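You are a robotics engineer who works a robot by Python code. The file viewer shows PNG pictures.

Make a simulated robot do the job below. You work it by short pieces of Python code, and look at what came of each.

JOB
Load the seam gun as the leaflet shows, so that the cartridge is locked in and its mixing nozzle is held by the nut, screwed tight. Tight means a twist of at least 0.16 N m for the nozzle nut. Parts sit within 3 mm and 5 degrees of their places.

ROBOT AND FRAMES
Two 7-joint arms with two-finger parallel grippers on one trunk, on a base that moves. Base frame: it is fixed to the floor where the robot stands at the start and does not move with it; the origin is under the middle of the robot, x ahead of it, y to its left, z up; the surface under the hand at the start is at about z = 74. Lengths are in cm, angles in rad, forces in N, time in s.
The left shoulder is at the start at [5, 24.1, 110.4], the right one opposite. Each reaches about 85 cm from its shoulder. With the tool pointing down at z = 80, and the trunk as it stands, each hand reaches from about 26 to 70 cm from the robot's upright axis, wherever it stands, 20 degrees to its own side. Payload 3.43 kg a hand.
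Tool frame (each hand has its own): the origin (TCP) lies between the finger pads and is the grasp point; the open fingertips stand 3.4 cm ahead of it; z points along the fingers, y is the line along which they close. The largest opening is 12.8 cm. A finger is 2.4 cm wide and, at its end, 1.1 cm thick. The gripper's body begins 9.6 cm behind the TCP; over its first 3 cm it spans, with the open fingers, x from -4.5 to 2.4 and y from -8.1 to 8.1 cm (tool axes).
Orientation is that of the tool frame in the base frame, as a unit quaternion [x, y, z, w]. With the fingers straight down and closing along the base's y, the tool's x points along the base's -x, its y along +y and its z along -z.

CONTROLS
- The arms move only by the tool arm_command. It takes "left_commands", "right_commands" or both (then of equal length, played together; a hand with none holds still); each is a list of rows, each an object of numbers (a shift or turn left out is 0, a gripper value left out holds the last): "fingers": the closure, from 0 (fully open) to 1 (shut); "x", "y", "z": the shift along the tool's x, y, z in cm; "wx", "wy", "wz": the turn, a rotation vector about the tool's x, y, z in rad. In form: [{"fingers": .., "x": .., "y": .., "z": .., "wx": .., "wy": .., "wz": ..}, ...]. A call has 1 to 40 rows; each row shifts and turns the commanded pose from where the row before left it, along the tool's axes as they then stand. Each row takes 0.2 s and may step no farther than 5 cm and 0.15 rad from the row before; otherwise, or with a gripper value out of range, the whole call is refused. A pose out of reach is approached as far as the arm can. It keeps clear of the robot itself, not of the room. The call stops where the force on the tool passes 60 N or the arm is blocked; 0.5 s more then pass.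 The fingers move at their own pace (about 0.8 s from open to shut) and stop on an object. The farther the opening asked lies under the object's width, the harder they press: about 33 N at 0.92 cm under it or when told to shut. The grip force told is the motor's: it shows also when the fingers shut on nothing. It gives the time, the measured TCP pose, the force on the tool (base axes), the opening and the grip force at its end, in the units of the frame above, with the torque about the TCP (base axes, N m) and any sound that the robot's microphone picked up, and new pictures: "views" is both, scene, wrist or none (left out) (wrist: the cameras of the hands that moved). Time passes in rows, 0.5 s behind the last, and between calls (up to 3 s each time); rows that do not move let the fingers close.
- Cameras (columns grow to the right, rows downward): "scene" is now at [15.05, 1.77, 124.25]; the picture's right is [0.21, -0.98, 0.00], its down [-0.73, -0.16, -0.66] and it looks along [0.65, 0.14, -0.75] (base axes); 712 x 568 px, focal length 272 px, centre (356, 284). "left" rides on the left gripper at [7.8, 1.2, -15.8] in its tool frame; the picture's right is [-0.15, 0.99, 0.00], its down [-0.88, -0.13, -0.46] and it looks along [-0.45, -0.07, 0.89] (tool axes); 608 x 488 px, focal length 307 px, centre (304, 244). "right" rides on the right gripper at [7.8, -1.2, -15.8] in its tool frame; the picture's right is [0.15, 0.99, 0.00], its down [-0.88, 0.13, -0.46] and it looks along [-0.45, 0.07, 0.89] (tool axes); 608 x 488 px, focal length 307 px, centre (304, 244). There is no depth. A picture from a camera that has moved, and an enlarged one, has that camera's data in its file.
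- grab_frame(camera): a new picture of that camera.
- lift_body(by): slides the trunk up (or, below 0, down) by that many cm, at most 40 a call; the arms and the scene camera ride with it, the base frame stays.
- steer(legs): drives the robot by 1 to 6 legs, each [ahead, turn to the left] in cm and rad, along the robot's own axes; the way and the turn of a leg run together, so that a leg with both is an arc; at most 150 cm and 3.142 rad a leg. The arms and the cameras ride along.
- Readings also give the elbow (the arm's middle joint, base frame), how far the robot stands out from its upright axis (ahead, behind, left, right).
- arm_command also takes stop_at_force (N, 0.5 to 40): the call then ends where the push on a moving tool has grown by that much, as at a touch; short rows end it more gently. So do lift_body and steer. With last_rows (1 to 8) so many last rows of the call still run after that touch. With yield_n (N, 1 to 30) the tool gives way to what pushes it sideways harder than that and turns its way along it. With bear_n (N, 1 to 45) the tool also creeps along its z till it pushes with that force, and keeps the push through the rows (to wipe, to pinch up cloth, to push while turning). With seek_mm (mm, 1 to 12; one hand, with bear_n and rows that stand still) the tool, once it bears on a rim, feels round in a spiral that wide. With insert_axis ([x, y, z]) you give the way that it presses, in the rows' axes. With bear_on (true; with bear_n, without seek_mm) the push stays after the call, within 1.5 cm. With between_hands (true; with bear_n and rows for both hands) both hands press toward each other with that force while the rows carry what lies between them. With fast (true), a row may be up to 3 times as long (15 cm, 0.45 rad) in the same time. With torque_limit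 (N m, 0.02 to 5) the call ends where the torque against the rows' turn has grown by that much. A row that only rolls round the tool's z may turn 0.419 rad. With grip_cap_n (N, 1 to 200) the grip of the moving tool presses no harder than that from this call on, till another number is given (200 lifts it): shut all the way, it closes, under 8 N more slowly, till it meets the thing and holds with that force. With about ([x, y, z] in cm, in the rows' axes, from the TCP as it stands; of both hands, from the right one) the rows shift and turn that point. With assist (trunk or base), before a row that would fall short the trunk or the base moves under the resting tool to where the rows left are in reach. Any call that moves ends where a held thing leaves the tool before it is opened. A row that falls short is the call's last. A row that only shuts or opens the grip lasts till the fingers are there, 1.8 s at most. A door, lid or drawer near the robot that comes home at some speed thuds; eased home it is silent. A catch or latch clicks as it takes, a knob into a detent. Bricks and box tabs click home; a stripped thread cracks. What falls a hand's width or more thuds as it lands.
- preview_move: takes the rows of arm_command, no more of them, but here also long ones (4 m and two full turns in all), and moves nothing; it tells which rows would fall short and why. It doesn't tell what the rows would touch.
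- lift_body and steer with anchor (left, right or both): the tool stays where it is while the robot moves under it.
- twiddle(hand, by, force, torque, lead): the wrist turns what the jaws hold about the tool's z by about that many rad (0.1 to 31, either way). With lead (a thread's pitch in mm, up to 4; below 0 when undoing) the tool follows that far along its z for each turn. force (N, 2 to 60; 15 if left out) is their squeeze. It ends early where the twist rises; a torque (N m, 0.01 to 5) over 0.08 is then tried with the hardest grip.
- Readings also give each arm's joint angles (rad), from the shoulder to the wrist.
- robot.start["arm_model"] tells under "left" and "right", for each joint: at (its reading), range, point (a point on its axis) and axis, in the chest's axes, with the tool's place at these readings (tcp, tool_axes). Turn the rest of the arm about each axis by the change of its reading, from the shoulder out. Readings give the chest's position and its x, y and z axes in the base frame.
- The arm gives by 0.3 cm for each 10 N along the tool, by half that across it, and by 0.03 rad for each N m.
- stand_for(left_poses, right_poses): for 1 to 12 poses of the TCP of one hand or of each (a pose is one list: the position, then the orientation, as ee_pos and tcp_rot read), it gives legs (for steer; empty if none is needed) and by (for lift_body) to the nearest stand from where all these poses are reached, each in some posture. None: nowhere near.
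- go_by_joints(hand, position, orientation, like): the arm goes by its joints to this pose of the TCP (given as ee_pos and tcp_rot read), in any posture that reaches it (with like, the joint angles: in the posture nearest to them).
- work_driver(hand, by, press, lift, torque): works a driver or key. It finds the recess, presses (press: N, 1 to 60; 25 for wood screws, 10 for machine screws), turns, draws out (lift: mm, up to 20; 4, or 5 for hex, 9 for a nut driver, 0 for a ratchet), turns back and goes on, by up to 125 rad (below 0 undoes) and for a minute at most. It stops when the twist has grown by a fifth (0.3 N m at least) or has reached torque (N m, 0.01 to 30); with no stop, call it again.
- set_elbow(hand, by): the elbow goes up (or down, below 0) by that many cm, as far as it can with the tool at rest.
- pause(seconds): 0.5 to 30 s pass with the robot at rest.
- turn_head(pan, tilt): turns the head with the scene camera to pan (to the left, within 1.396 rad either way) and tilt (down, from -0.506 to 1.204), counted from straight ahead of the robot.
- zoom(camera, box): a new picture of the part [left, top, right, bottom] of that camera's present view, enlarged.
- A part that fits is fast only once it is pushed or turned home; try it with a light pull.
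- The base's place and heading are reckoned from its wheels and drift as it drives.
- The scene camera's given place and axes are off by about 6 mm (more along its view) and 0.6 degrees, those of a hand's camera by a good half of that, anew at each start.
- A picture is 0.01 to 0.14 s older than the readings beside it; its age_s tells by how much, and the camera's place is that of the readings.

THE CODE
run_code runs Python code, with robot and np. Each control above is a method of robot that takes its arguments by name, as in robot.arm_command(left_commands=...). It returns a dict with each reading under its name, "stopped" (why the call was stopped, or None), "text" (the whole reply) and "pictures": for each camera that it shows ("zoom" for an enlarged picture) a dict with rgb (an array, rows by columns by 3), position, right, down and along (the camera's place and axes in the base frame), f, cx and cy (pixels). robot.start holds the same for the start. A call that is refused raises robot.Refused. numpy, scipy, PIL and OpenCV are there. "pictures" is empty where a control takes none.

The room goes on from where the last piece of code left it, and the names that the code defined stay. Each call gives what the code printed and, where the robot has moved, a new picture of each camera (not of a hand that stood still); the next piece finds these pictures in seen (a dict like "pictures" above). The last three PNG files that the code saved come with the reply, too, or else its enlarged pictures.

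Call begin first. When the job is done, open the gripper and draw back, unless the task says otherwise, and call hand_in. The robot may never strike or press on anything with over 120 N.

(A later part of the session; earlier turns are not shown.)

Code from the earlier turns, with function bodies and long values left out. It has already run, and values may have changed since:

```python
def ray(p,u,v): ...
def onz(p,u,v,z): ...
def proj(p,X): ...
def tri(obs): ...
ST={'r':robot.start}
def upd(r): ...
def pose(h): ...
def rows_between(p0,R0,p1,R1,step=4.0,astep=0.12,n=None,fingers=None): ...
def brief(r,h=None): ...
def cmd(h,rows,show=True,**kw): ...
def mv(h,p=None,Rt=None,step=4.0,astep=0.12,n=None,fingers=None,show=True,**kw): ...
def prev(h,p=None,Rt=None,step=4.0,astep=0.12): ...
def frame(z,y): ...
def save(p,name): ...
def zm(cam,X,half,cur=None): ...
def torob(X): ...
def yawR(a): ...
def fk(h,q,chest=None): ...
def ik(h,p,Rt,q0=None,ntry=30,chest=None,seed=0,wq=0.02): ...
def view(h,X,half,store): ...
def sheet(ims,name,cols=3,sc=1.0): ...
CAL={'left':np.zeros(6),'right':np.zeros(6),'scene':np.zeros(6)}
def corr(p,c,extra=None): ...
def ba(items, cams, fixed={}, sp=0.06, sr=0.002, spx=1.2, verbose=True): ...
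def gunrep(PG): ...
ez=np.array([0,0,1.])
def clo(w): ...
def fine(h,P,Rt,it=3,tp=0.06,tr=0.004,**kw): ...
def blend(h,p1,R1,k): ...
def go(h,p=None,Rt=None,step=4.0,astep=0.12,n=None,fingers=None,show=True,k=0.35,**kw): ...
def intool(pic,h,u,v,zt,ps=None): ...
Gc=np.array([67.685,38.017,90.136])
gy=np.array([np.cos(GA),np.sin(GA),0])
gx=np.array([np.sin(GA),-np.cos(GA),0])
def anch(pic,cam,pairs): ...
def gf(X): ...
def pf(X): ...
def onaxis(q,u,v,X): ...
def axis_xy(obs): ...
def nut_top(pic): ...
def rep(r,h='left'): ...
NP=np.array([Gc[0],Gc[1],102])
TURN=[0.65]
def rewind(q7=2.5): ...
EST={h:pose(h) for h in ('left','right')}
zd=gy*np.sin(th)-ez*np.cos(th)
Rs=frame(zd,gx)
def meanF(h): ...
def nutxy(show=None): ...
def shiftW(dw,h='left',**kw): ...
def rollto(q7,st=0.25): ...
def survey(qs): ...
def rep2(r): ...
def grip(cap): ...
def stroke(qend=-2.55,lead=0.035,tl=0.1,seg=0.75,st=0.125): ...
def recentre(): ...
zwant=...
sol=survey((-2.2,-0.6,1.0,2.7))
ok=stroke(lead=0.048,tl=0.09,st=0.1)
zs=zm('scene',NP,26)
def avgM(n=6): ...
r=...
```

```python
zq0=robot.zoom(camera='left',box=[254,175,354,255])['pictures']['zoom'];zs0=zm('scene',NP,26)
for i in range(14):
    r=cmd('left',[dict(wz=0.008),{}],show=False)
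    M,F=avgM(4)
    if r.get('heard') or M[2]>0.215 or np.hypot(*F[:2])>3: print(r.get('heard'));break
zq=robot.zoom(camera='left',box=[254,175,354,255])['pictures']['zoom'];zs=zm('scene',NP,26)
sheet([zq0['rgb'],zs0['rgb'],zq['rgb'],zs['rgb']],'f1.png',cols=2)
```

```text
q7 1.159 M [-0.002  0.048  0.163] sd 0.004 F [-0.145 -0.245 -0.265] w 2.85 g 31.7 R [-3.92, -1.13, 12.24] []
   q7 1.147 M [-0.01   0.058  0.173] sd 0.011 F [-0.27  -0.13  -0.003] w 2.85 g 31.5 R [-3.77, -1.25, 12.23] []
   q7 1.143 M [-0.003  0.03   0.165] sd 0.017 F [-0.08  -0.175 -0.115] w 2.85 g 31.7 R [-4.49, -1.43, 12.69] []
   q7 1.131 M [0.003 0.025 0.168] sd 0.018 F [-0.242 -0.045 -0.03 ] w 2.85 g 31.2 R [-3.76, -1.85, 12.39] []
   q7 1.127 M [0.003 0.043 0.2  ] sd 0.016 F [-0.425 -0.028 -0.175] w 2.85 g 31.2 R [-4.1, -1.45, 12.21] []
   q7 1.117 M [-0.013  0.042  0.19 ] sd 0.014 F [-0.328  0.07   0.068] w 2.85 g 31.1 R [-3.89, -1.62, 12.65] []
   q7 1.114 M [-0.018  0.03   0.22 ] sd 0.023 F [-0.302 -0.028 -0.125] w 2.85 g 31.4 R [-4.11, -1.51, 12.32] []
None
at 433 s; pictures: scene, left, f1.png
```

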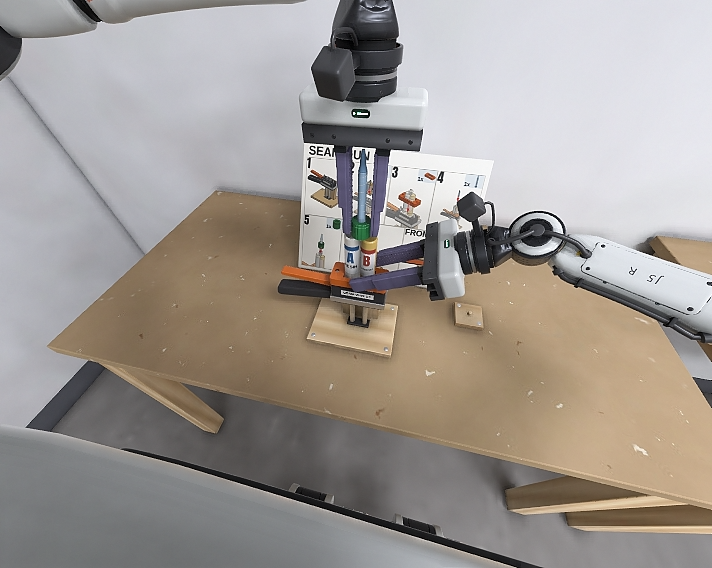

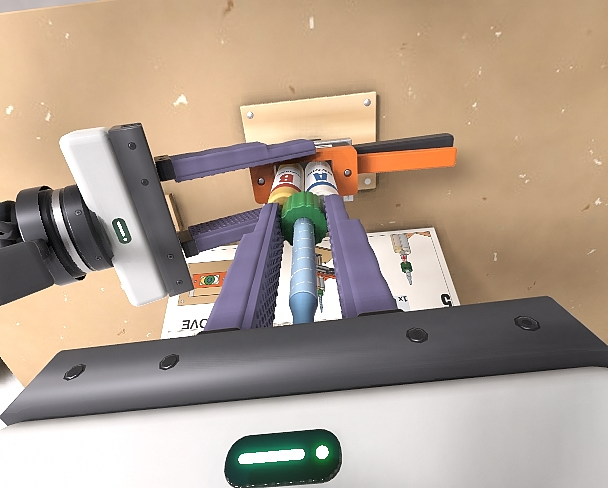

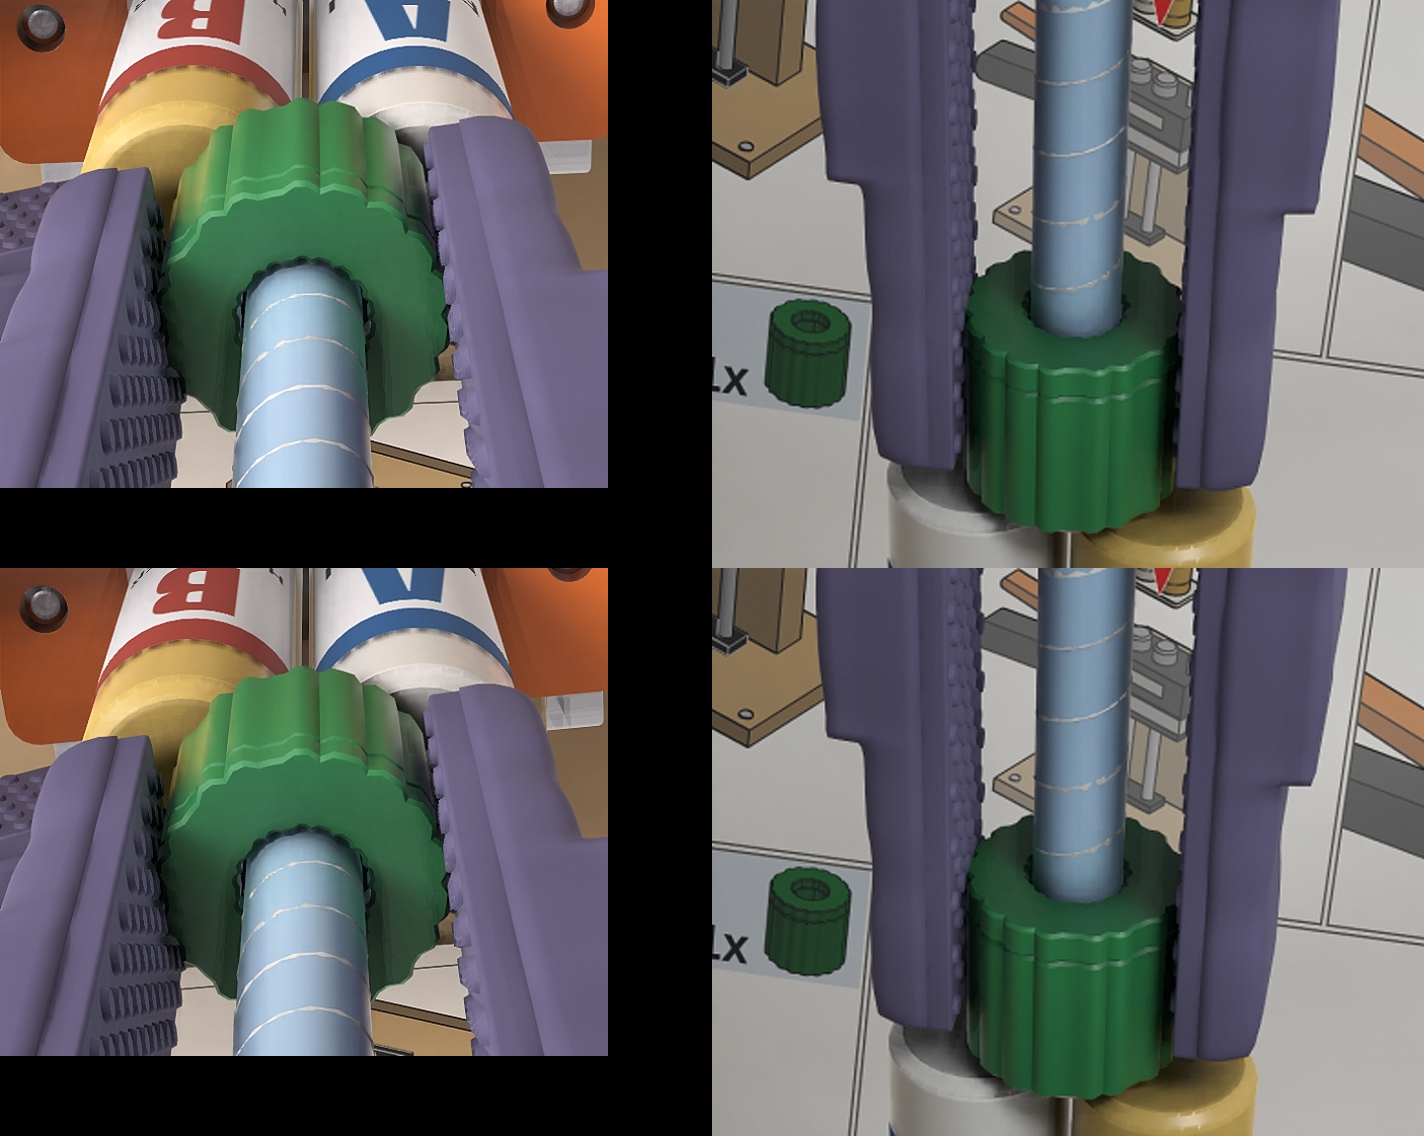

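```python
M,F=avgM(12)
for i in range(2):
    if M[2]>0.225: break
    r=cmd('left',[dict(wz=0.009),{}],show=False);print(r.get('heard'))
    M,F=avgM(12)
```

```text
q7 1.114 M [-0.014  0.038  0.189] sd 0.027 F [-0.335  0.035  0.113] w 2.85 g 30.8 R [-4.08, -2.04, 12.78] []
None
   q7 1.101 M [0.009 0.043 0.181] sd 0.021 F [-0.359  0.148  0.102] w 2.85 g 31.5 R [-3.99, -1.69, 12.17] []
None
   q7 1.096 M [0.008 0.034 0.192] sd 0.022 F [-0.474  0.181 -0.026] w 2.85 g 31.5 R [-4.08, -1.84, 11.92] []
at 453 s; pictures: scene
```

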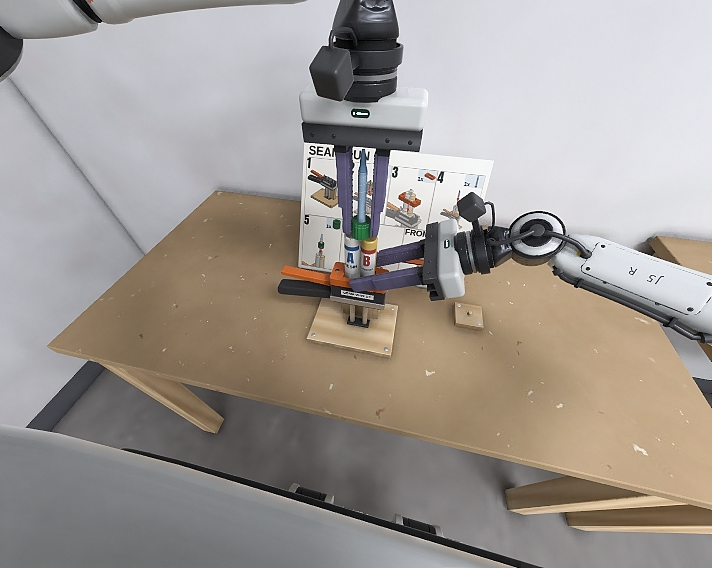

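```python
for i in range(6):
    r=cmd('left',[dict(wz=0.02),{}],show=False);print(r.get('heard'),end='')
    M,F=avgM(10)
    if M[2]>0.222 or r.get('heard'): break
zq2=robot.zoom(camera='left',box=[254,175,354,255])['pictures']['zoom'];zs2=zm('scene',NP,26)
sheet([zq2['rgb'],zs2['rgb']],'f2.png',cols=2)
```

```text
None   q7 1.077 M [-0.008  0.051  0.214] sd 0.026 F [-0.456  0.158 -0.019] w 2.85 g 31.5 R [-3.66, -1.37, 12.17] []
None   q7 1.058 M [0.003 0.05  0.208] sd 0.019 F [-0.536  0.107 -0.031] w 2.85 g 31.6 R [-4.2, -1.73, 12.48] []
None   q7 1.04 M [0.    0.051 0.232] sd 0.015 F [-0.508  0.215  0.033] w 2.85 g 31.6 R [-3.91, -2.07, 11.87] []
at 470 s; pictures: scene, left, f2.png
```

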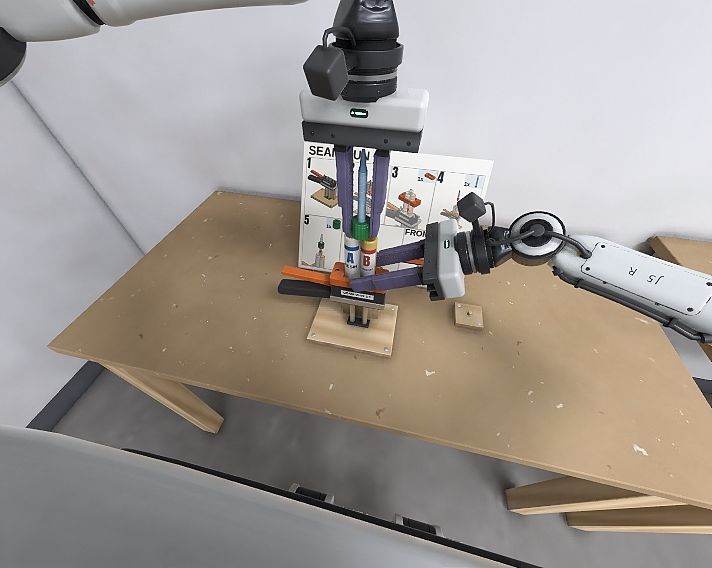

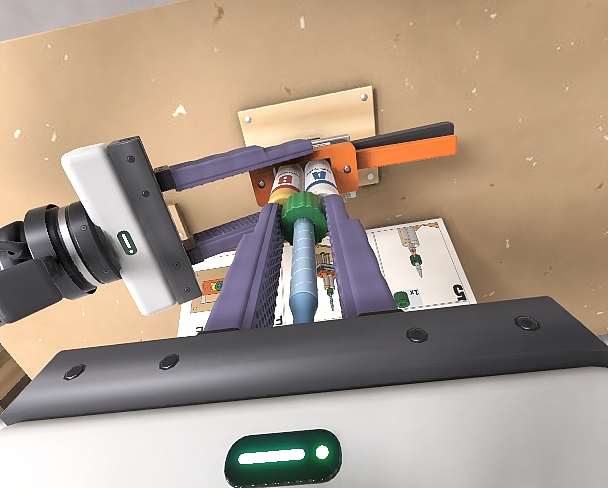

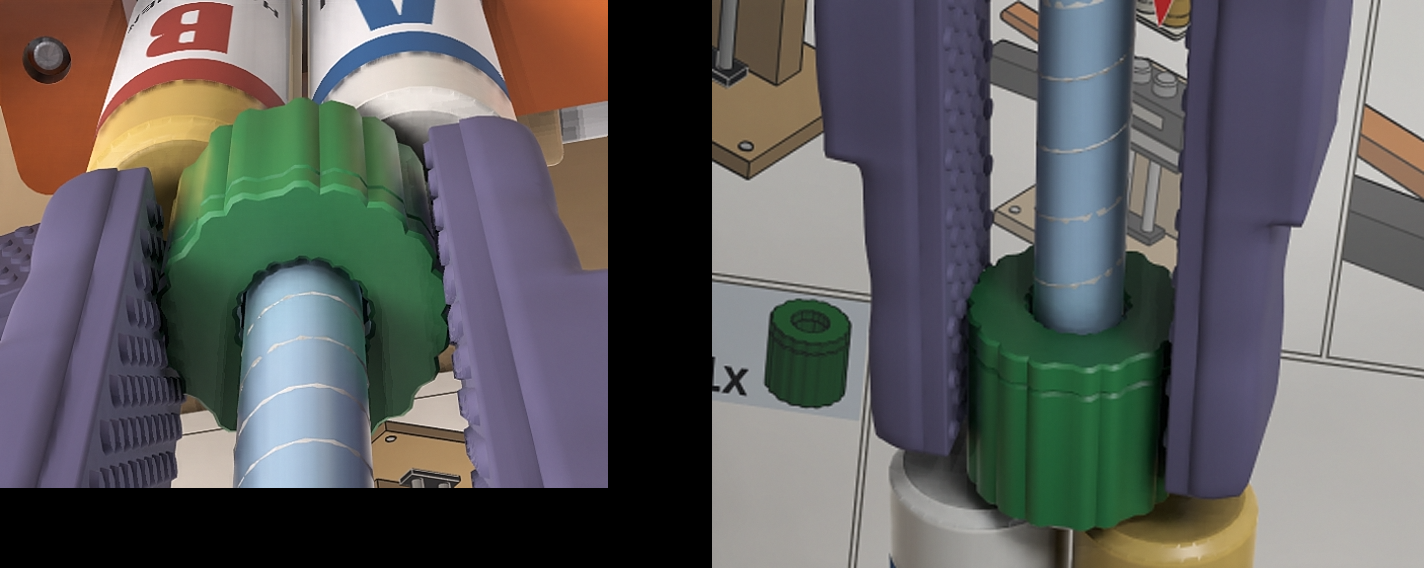

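```python
r=cmd('left',[dict(fingers=clo(4.4))],show=False);rep2(r)
r=cmd('left',[dict(fingers=clo(7))],show=False);rep2(r)
zs3=zm('scene',NP,26)
EST['left']=pose('left')
r=go('left',EST['left'][0]+[0,0,14.5],step=2)
r=go('left',[62,54,116],step=3)
def shiftR(dw):
    d=pose('right')[1].inv().apply(dw);r=cmd('right',[dict(x=float(d[0]),y=float(d[1]),z=float(d[2]))],show=False)
    if r.get('heard'): print('HEARD',r['heard'])
    return r
F=meanF('right')
for i in range(14):
    if F[2]<-2.2: break
    shiftR(np.array([np.clip(F[0]*0.012,-.04,.04),np.clip(F[1]*0.012,-.04,.04),0.14 if F[2]>3 else 0.06]))
    F=meanF('right')
    if pose('right')[0][2]>92.75: break
zs4=zm('scene',[Gc[0],Gc[1]-2,92],36)
sheet([zs3['rgb'],zs4['rgb']],'g1.png',cols=2)
```

```text
q7 1.033 z 103.79 F [-0.16, 0.04, -0.61] M [0.03, 0.02, 0.0] w 4.37 g 0.0 | R [-3.84, -1.47, 11.89] [0.13, 0.07, 0.03] | None None
q7 1.035 z 103.74 F [-0.01, -0.19, -0.16] M [-0.03, -0.01, -0.02] w 6.95 g 0.0 | R [-4.02, -1.33, 11.84] [0.12, 0.07, 0.03] | None None
left at [ 67.54  38.22 118.32] err [-0.2   0.08  0.08] [-0.    -0.002 -0.002] F [0.5, -0.3, 0.1] M [0.04, 0.02, -0.01] w 6.95 g 0.1 q [2.262, 0.232, -1.674, 1.072, 2.15, -1.932, 0.885] stop: None {}
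left at [ 62.01  54.01 115.94] err [ 0.01  0.01 -0.06] [-0.    -0.003 -0.001] F [0.4, 0.2, -0.1] M [0.04, 0.02, 0.01] w 6.95 g 0.0 q [2.421, 0.777, -1.768, 1.656, 2.217, -1.913, 0.908] stop: None {}
    right [-4.12, -1.72, 11.65] [0.18, 0.11, 0.02] [67.45, 35.75, 92.15] None
    right [-1.75, -0.99, 9.86] [0.18, 0.08, 0.08] [67.44, 35.75, 92.15] None
    right [-1.61, -0.85, 8.33] [0.18, 0.03, 0.0] [67.44, 35.75, 92.16] None
    right [-1.44, -0.55, 5.49] [0.21, 0.0, 0.05] [67.45, 35.75, 92.16] None
    right [-0.59, -0.4, 3.38] [0.23, -0.03, 0.03] [67.45, 35.75, 92.16] None
    right [-0.38, 0.01, -0.23] [0.4, -0.02, -0.02] [67.45, 35.75, 92.16] None
    right [-0.26, -0.55, -0.97] [0.43, -0.01, -0.04] [67.45, 35.76, 92.16] None
    right [0.41, 0.15, -3.69] [0.28, -0.14, 0.02] [67.45, 35.76, 92.17] None
at 482 s; pictures: scene, left, g1.png
```

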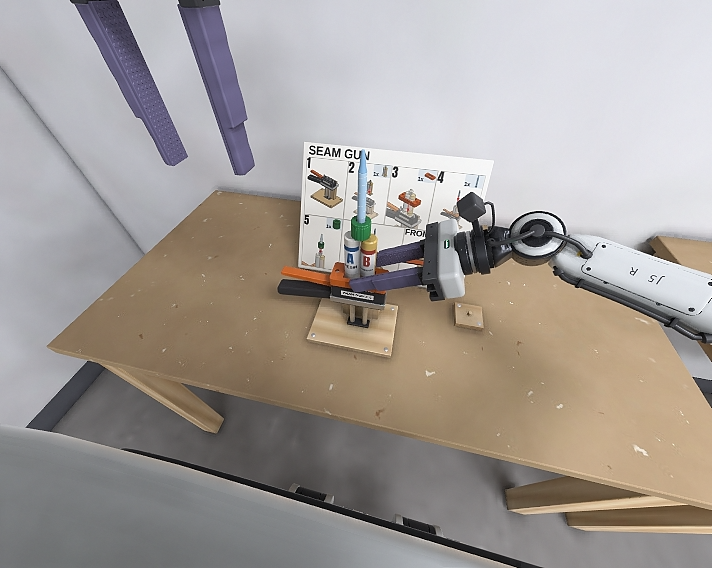

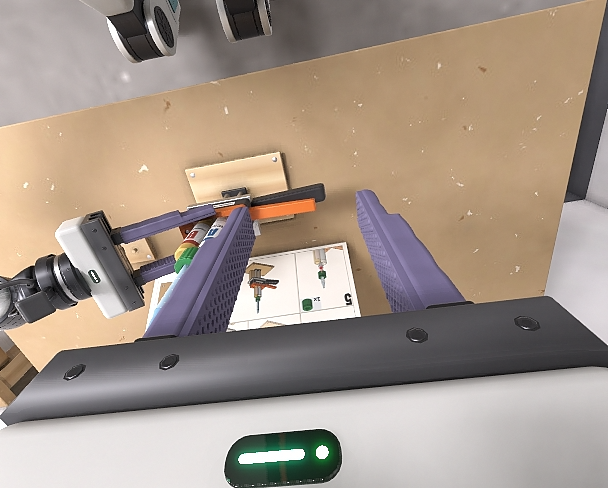

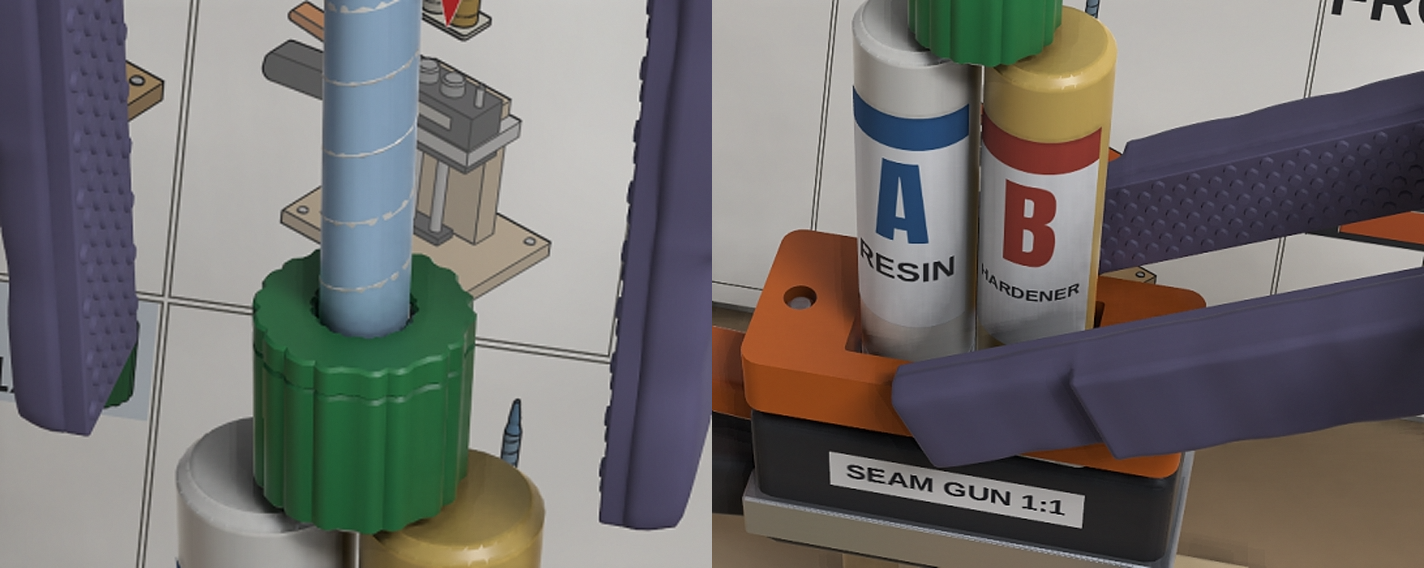

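```python
shiftR(np.array([0,0,-0.15]));F=meanF('right')
r=cmd('right',[dict(fingers=clo(6.6))],show=False);print(r.get('heard'),r['right_wrist_force'],r['right_width'])
EST['right']=pose('right')
r=go('right',EST['right'][0]-zd*9+ez*1.5,step=1.0,stop_at_force=4)
r=go('right',[62,16,104],step=3,fingers=0.0)
r=go('left',fingers=0.0,n=1)
r=upd(robot.pause(seconds=2));print(r.get('heard'))
za=zm('scene',[Gc[0],Gc[1],99],92);zb=zm('scene',[Gc[0],Gc[1],91],30)
zr=zm('right',[Gc[0],Gc[1],99],120);zr2=zm('right',[Gc[0],Gc[1],92],45)
sheet([za['rgb'],zb['rgb'],zr['rgb'],zr2['rgb']],'h1.png',cols=2)
```

```text
HEARD pop
    right [-0.05, -0.44, 1.01] [0.08, 0.01, -0.03] [67.43, 35.78, 92.16] None
None [-0.2, 0.4, -1.1] 6.6
right at [65.81 28.14 97.92] err [-0.165 -0.011 -0.025] [-0.    -0.001  0.002] F [-0.4, 0.1, -0.6] M [0.01, 0.0, 0.0] w 6.6 g 0.2 q [1.388, 0.817, -1.389, 1.74, -0.852, 0.848, -0.986] stop: None {}
right at [ 62.03  15.88 103.98] err [ 0.03 -0.12 -0.02] [-0.001 -0.002  0.003] F [-0.5, 0.0, 0.0] M [-0.01, -0.02, 0.01] w 12.73 g 0.1 q [1.443, 1.108, -1.276, 1.731, -0.663, 1.152, -1.1] stop: None {}
left at [ 62.17  54.17 115.93] err [ 0.166  0.166 -0.049] [0.002 0.004 0.001] F [0.0, 0.0, 0.6] M [0.01, -0.01, 0.0] w 12.81 g 0.2 q [2.421, 0.773, -1.766, 1.648, 2.217, -1.92, 0.904] stop: None {'left_mean force': [0.05, 0.02, -0.08], 'right_mean force': [-0.24, -0.03, 0.1]}
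None
at 494 s; pictures: scene, right, left, h1.png
```

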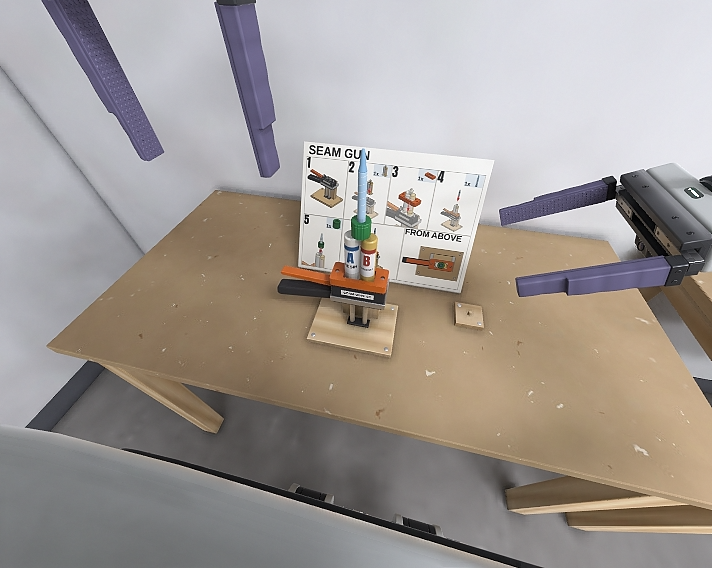

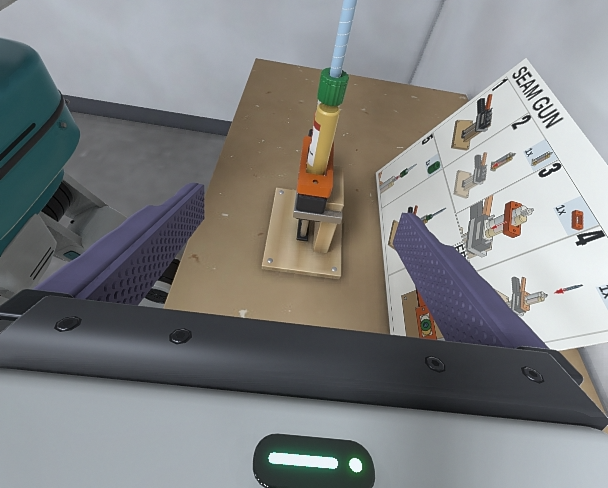

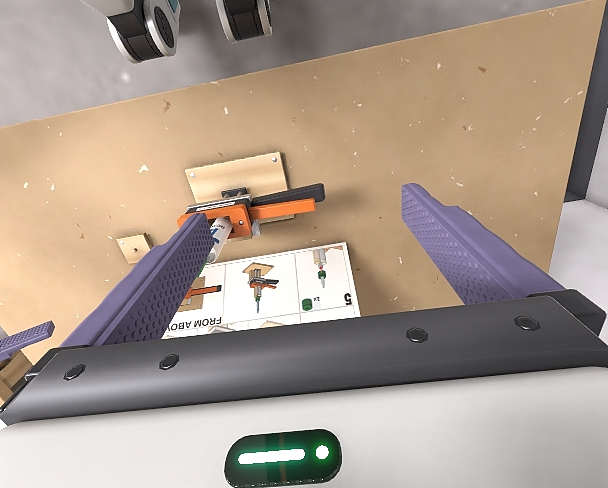

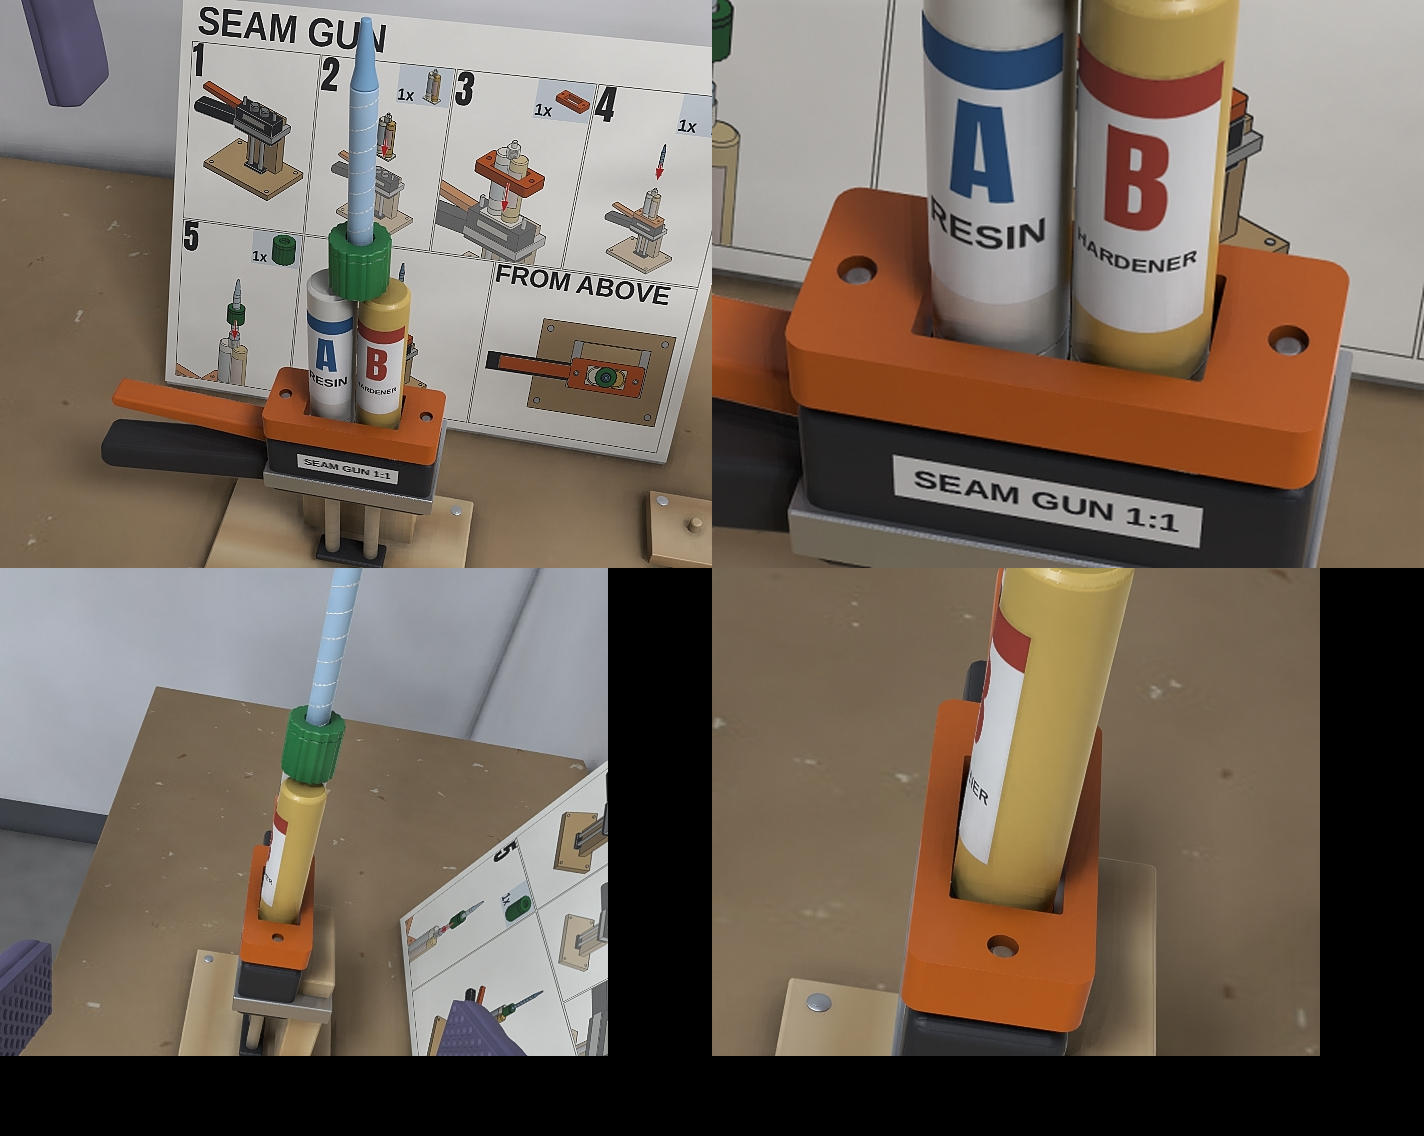

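```python
Pp=np.array([67.46,35.97,95.0])-gy*0.3
r=go('right',Pp-zd*9,Rs,step=3,fingers=clo(5.0))
r=go('right',Pp,Rs,step=1.0,stop_at_force=3)
z=zm('right',Pp,100);zs=zm('scene',[Gc[0],Gc[1]-2,92],36)
sheet([z['rgb'],zs['rgb']],'i1.png',cols=2)
```

```text
right at [66.3  27.78 99.11] err [ 0.194 -0.055 -0.115] [-0.002 -0.002  0.   ] F [0.4, 0.3, -0.5] M [0.05, 0.0, 0.0] w 8.55 g 0.0 q [1.426, 0.812, -1.389, 1.728, -0.85, 0.88, -0.958] stop: None {}
right at [67.45 35.64 94.91] err [ 0.039 -0.034 -0.09 ] [-0.003  0.003  0.006] F [0.1, 0.0, -0.5] M [0.04, 0.0, -0.03] w 5.0 g 0.1 q [1.408, 0.611, -1.492, 1.679, -0.951, 0.707, -0.887] stop: None {}
at 500 s; pictures: scene, right, i1.png
```

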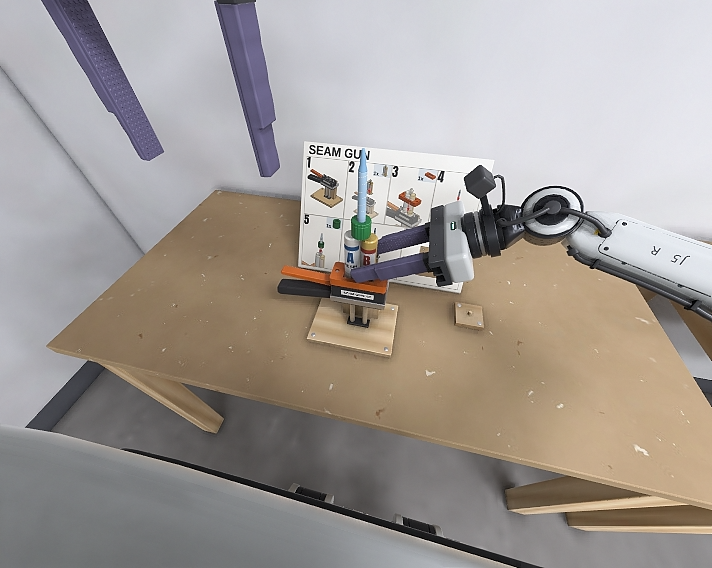

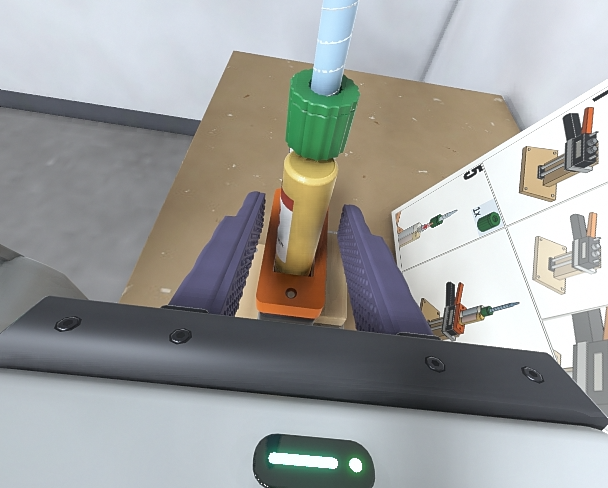

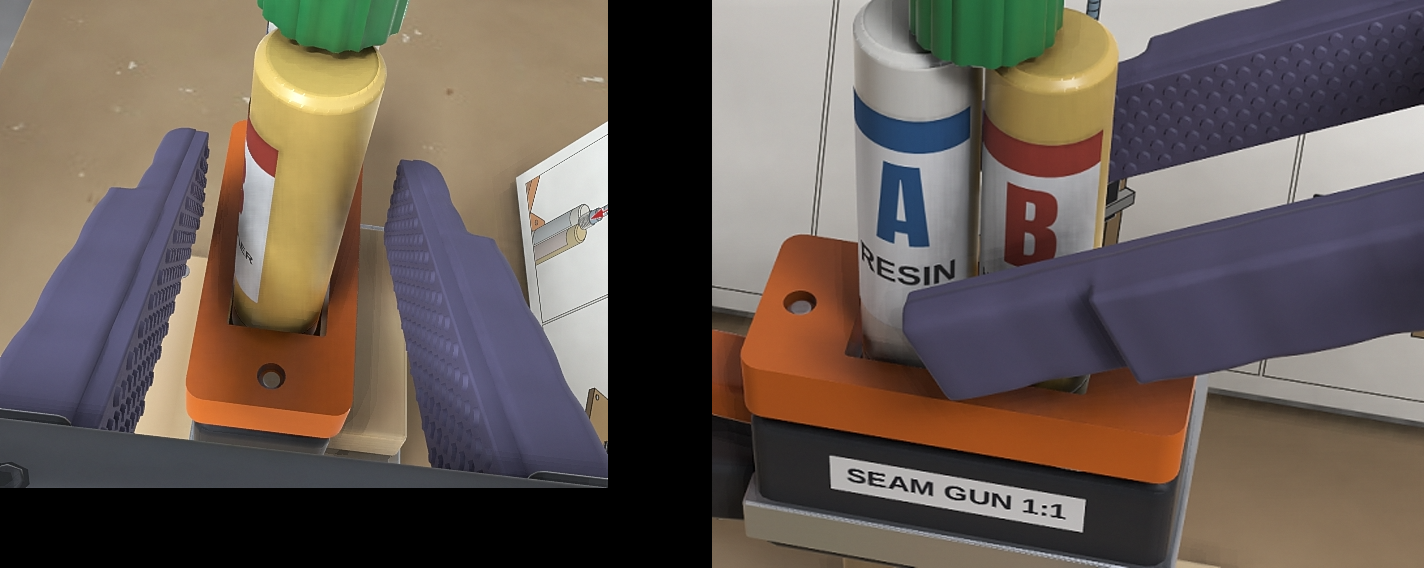

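```python
q=corr(z,CAL['right']);p,Rr=pose('right')
H=Rr.inv().apply(onz(q,271,376,91.07)-p);m=Rr.inv().apply((onz(q,200,325,91.07)+onz(q,357,338,91.07))/2-p);dy=(H[1]+m[1])/2+0.11;print(H,m,dy)
r=go('right',EST['right'][0]+gx*dy,n=1,k=0)
r=go('right',fingers=clo(3.35),n=1,k=0)
r=go('right',EST['right'][0]-[0,0,1.6],step=0.1,stop_at_force=3,k=0)
heard=[r.get('heard')]
F=meanF('right')
for i in range(8):
    if 'snap' in str(heard) and F[2]>5: break
    if F[2]>10: break
    r=shiftR(np.array([0,0,-0.1]));heard.append(r.get('heard'));F=meanF('right');heard.append(ST['r'].get('heard'))
print(heard)
z=zm('right',Pp,100);zs=zm('scene',[Gc[0],Gc[1]-2,92],36)
sheet([z['rgb'],zs['rgb']],'i2.png',cols=2)
```

```text
[-4.157 -0.231  0.373] [-3.528 -0.133  1.546] -0.07182447513543137
right at [67.47 35.61 94.93] err [ 0.116 -0.064 -0.038] [-0.003  0.     0.002] F [-0.3, -0.4, -0.2] M [0.02, -0.02, 0.02] w 5.0 g 0.0 q [1.408, 0.613, -1.492, 1.681, -0.951, 0.705, -0.887] stop: None {}
right at [67.42 35.61 94.92] err [ 0.066 -0.064 -0.049] [-0.004  0.002  0.002] F [0.0, 0.3, 0.5] M [0.03, -0.02, -0.01] w 3.57 g 0.0 q [1.408, 0.613, -1.492, 1.682, -0.953, 0.705, -0.887] stop: None {'left_mean force': [-0.35, -0.12, -0.16], 'right_mean force': [-0.22, 0.16, -0.08]}
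right at [67.29 35.64 93.61] err [-0.064 -0.034  0.241] [-0.001  0.001  0.003] F [0.3, -0.2, 1.1] M [0.02, 0.0, -0.01] w 3.38 g 0.1 q [1.381, 0.611, -1.496, 1.677, -0.962, 0.693, -0.906] stop: stopped in row 16 (right hand): the force on the tool changed by as much as was asked; the commanded pose now lies on the row's line, as far along as the tool got {'heard': 'snap', 'stopped in row 16 (right hand)': "the force on the tool changed by as much as was asked; the commanded pose now lies on the row's line, as far along as the tool got"}
    right [-0.22, -0.51, 0.56] [-0.04, 0.02, 0.03] [67.3, 35.65, 93.61] None
    right [0.07, 0.13, 2.1] [0.06, -0.04, -0.02] [67.29, 35.65, 93.6] None
    right [-0.42, -0.35, 3.97] [0.1, -0.01, -0.01] [67.29, 35.66, 93.59] None
    right [0.05, 0.05, 5.73] [0.14, 0.01, 0.01] [67.29, 35.66, 93.58] None
['snap', None, None, None, None, None, None]
at 508 s; pictures: scene, right, i2.png
```

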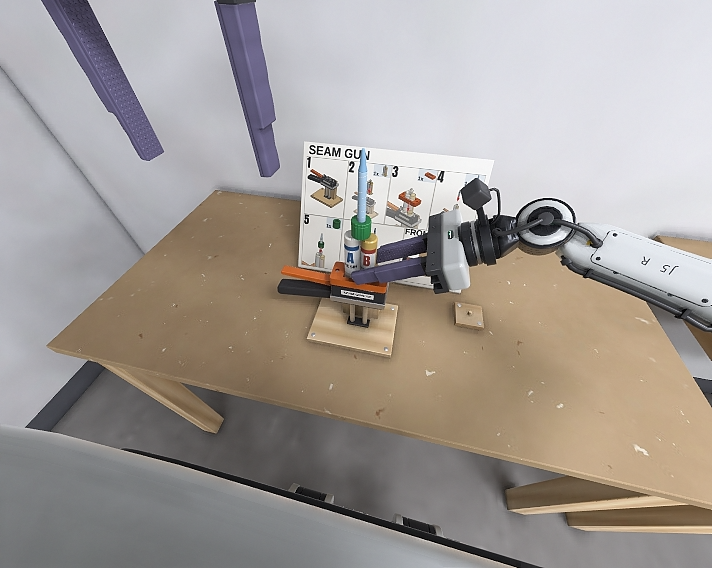

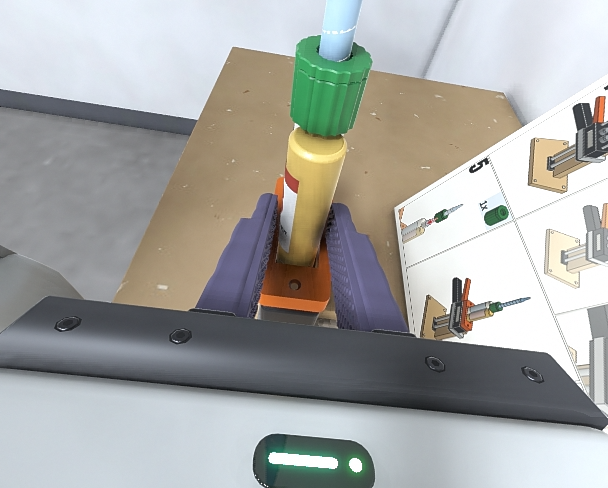

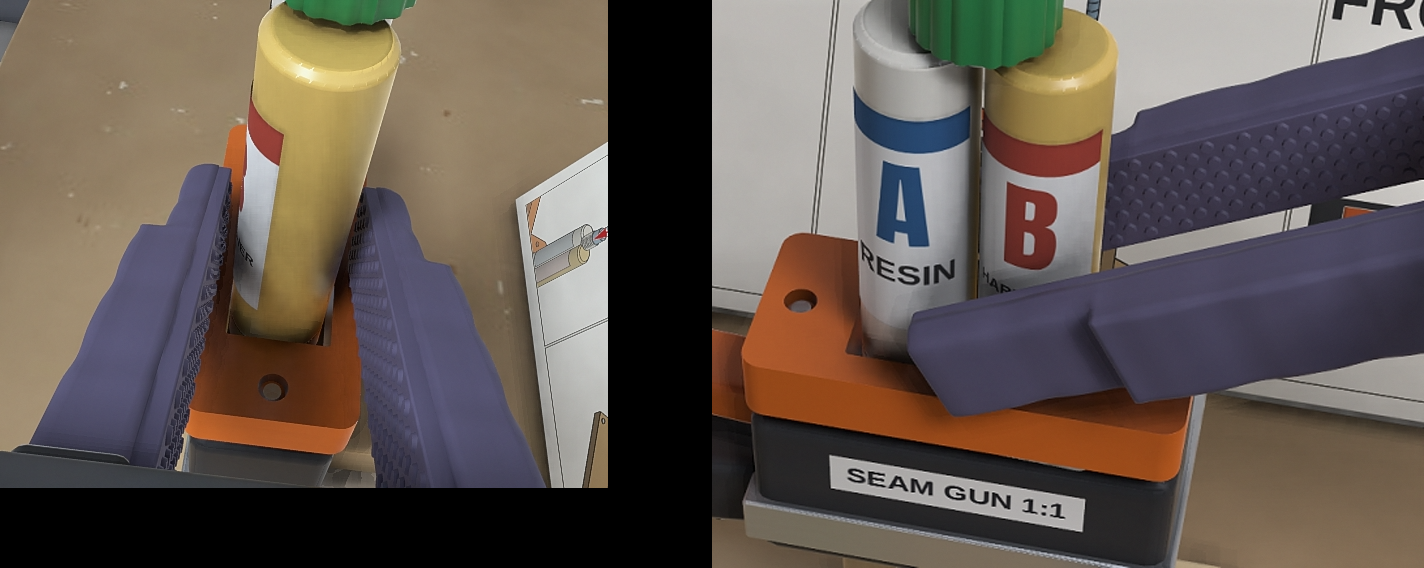

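```python
hs=[]
r=shiftR(np.array([0,0,0.5]));hs.append(r.get('heard'))
r=shiftR(np.array([0,0,1.0]));hs.append(r.get('heard'))
r=cmd('right',[dict(fingers=clo(6.5)),{},{}],show=False);hs.append(r.get('heard'))
EST['right']=pose('right')
r=go('right',EST['right'][0]-zd*9+ez*0.5,step=1.0,stop_at_force=4);hs.append(r.get('heard'))
r=go('right',[60,13,105],step=3,fingers=0.0);hs.append(r.get('heard'))
r=upd(robot.pause(seconds=5));hs.append(r.get('heard'));print(hs)
za=zm('scene',[Gc[0],Gc[1],99],92);zb=zm('scene',[Gc[0],Gc[1],91],30);zn=zm('scene',NP,26)
zr=zm('right',[Gc[0],Gc[1],99],120)
sheet([za['rgb'],zb['rgb'],zn['rgb'],zr['rgb']],'j1.png',cols=2)
```

```text
right at [66.12 27.74 99.41] err [ 0.145 -0.071 -0.205] [0. 0. 0.] F [-0.3, 0.0, 0.4] M [0.02, -0.01, -0.01] w 6.47 g 0.0 q [1.431, 0.81, -1.381, 1.73, -0.853, 0.888, -0.941] stop: None {}
right at [ 60.11  12.92 104.96] err [ 0.11 -0.08 -0.04] [ 0.005 -0.005 -0.001] F [0.1, 0.6, 0.3] M [-0.01, 0.0, 0.0] w 12.8 g 0.0 q [1.435, 1.196, -1.232, 1.754, -0.644, 1.223, -1.105] stop: None {}
[None, None, None, None, None, None]
at 521 s; pictures: scene, right, j1.png
```

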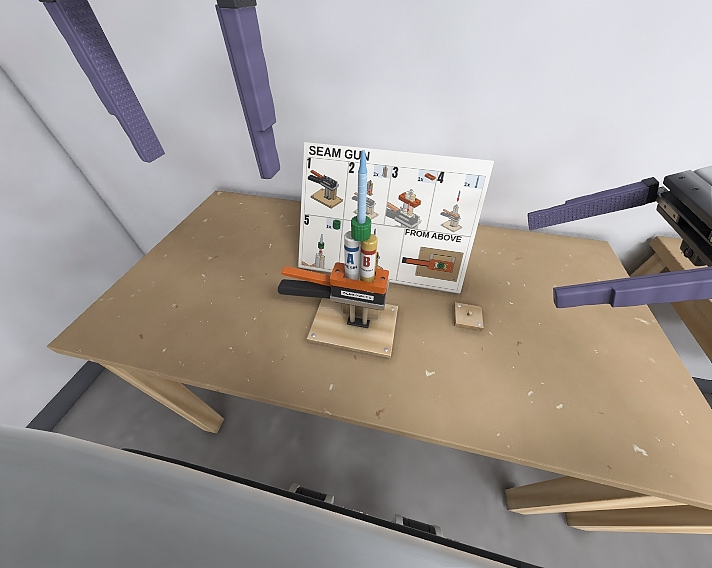

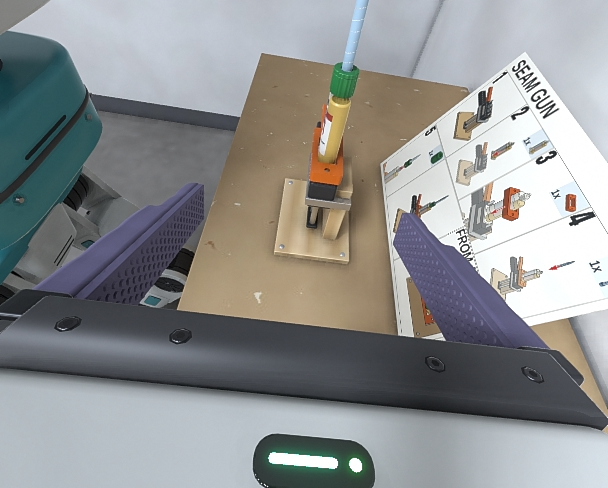

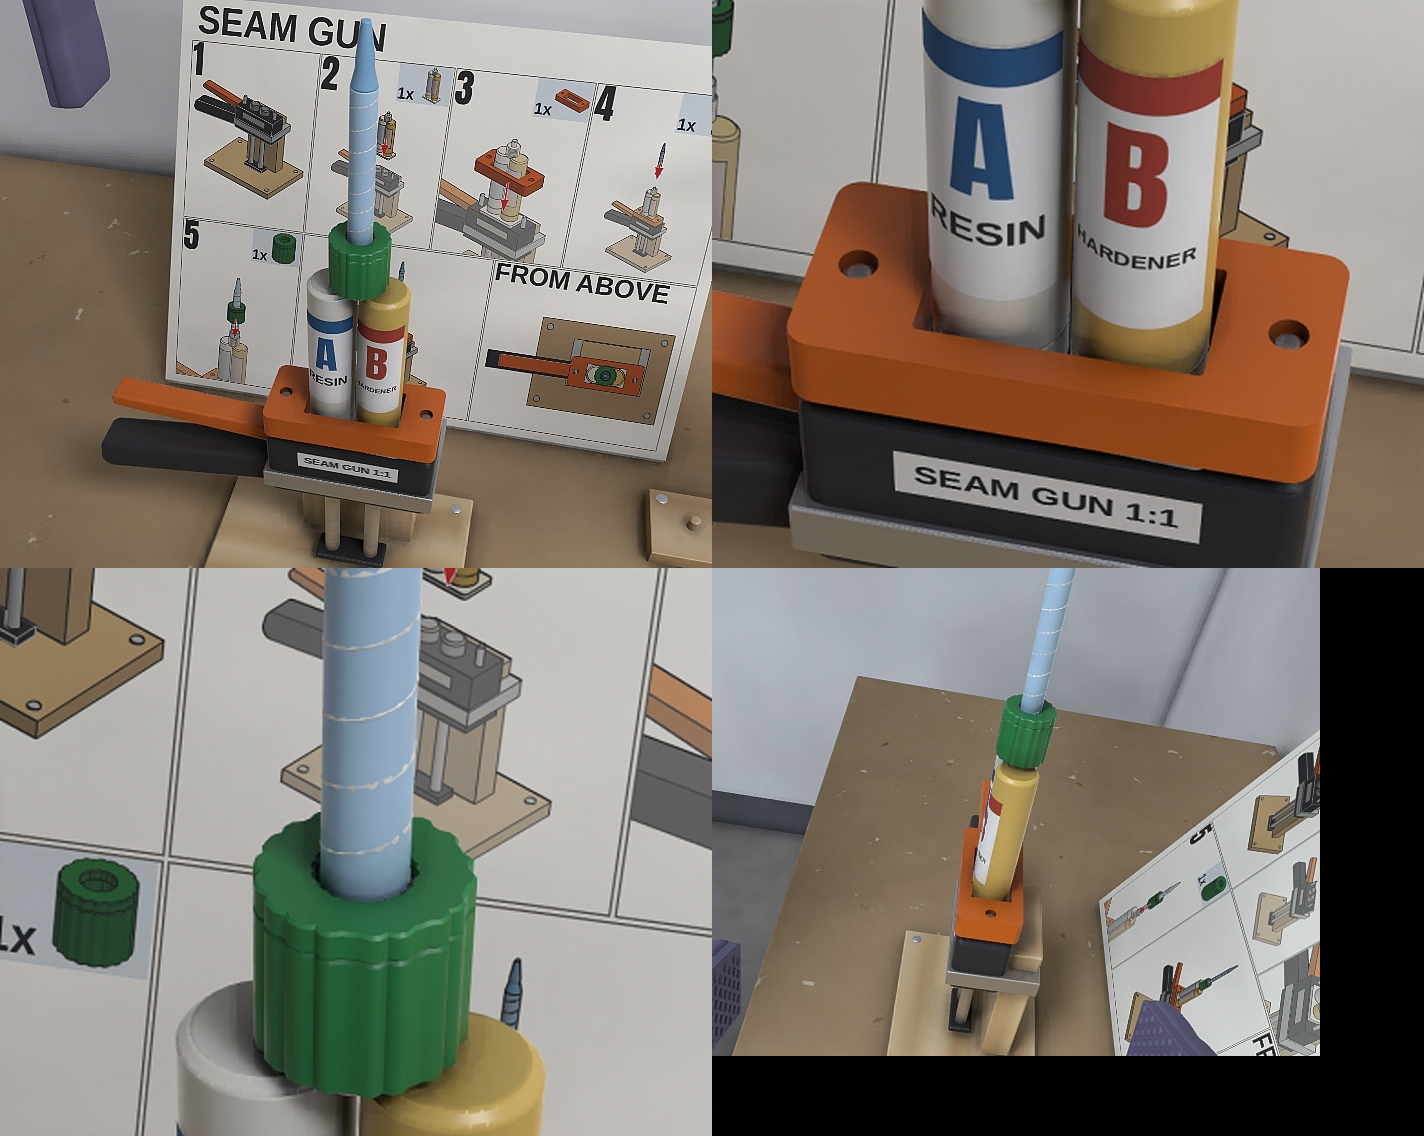

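Request:
hand_in()

```text
Handed in.
```

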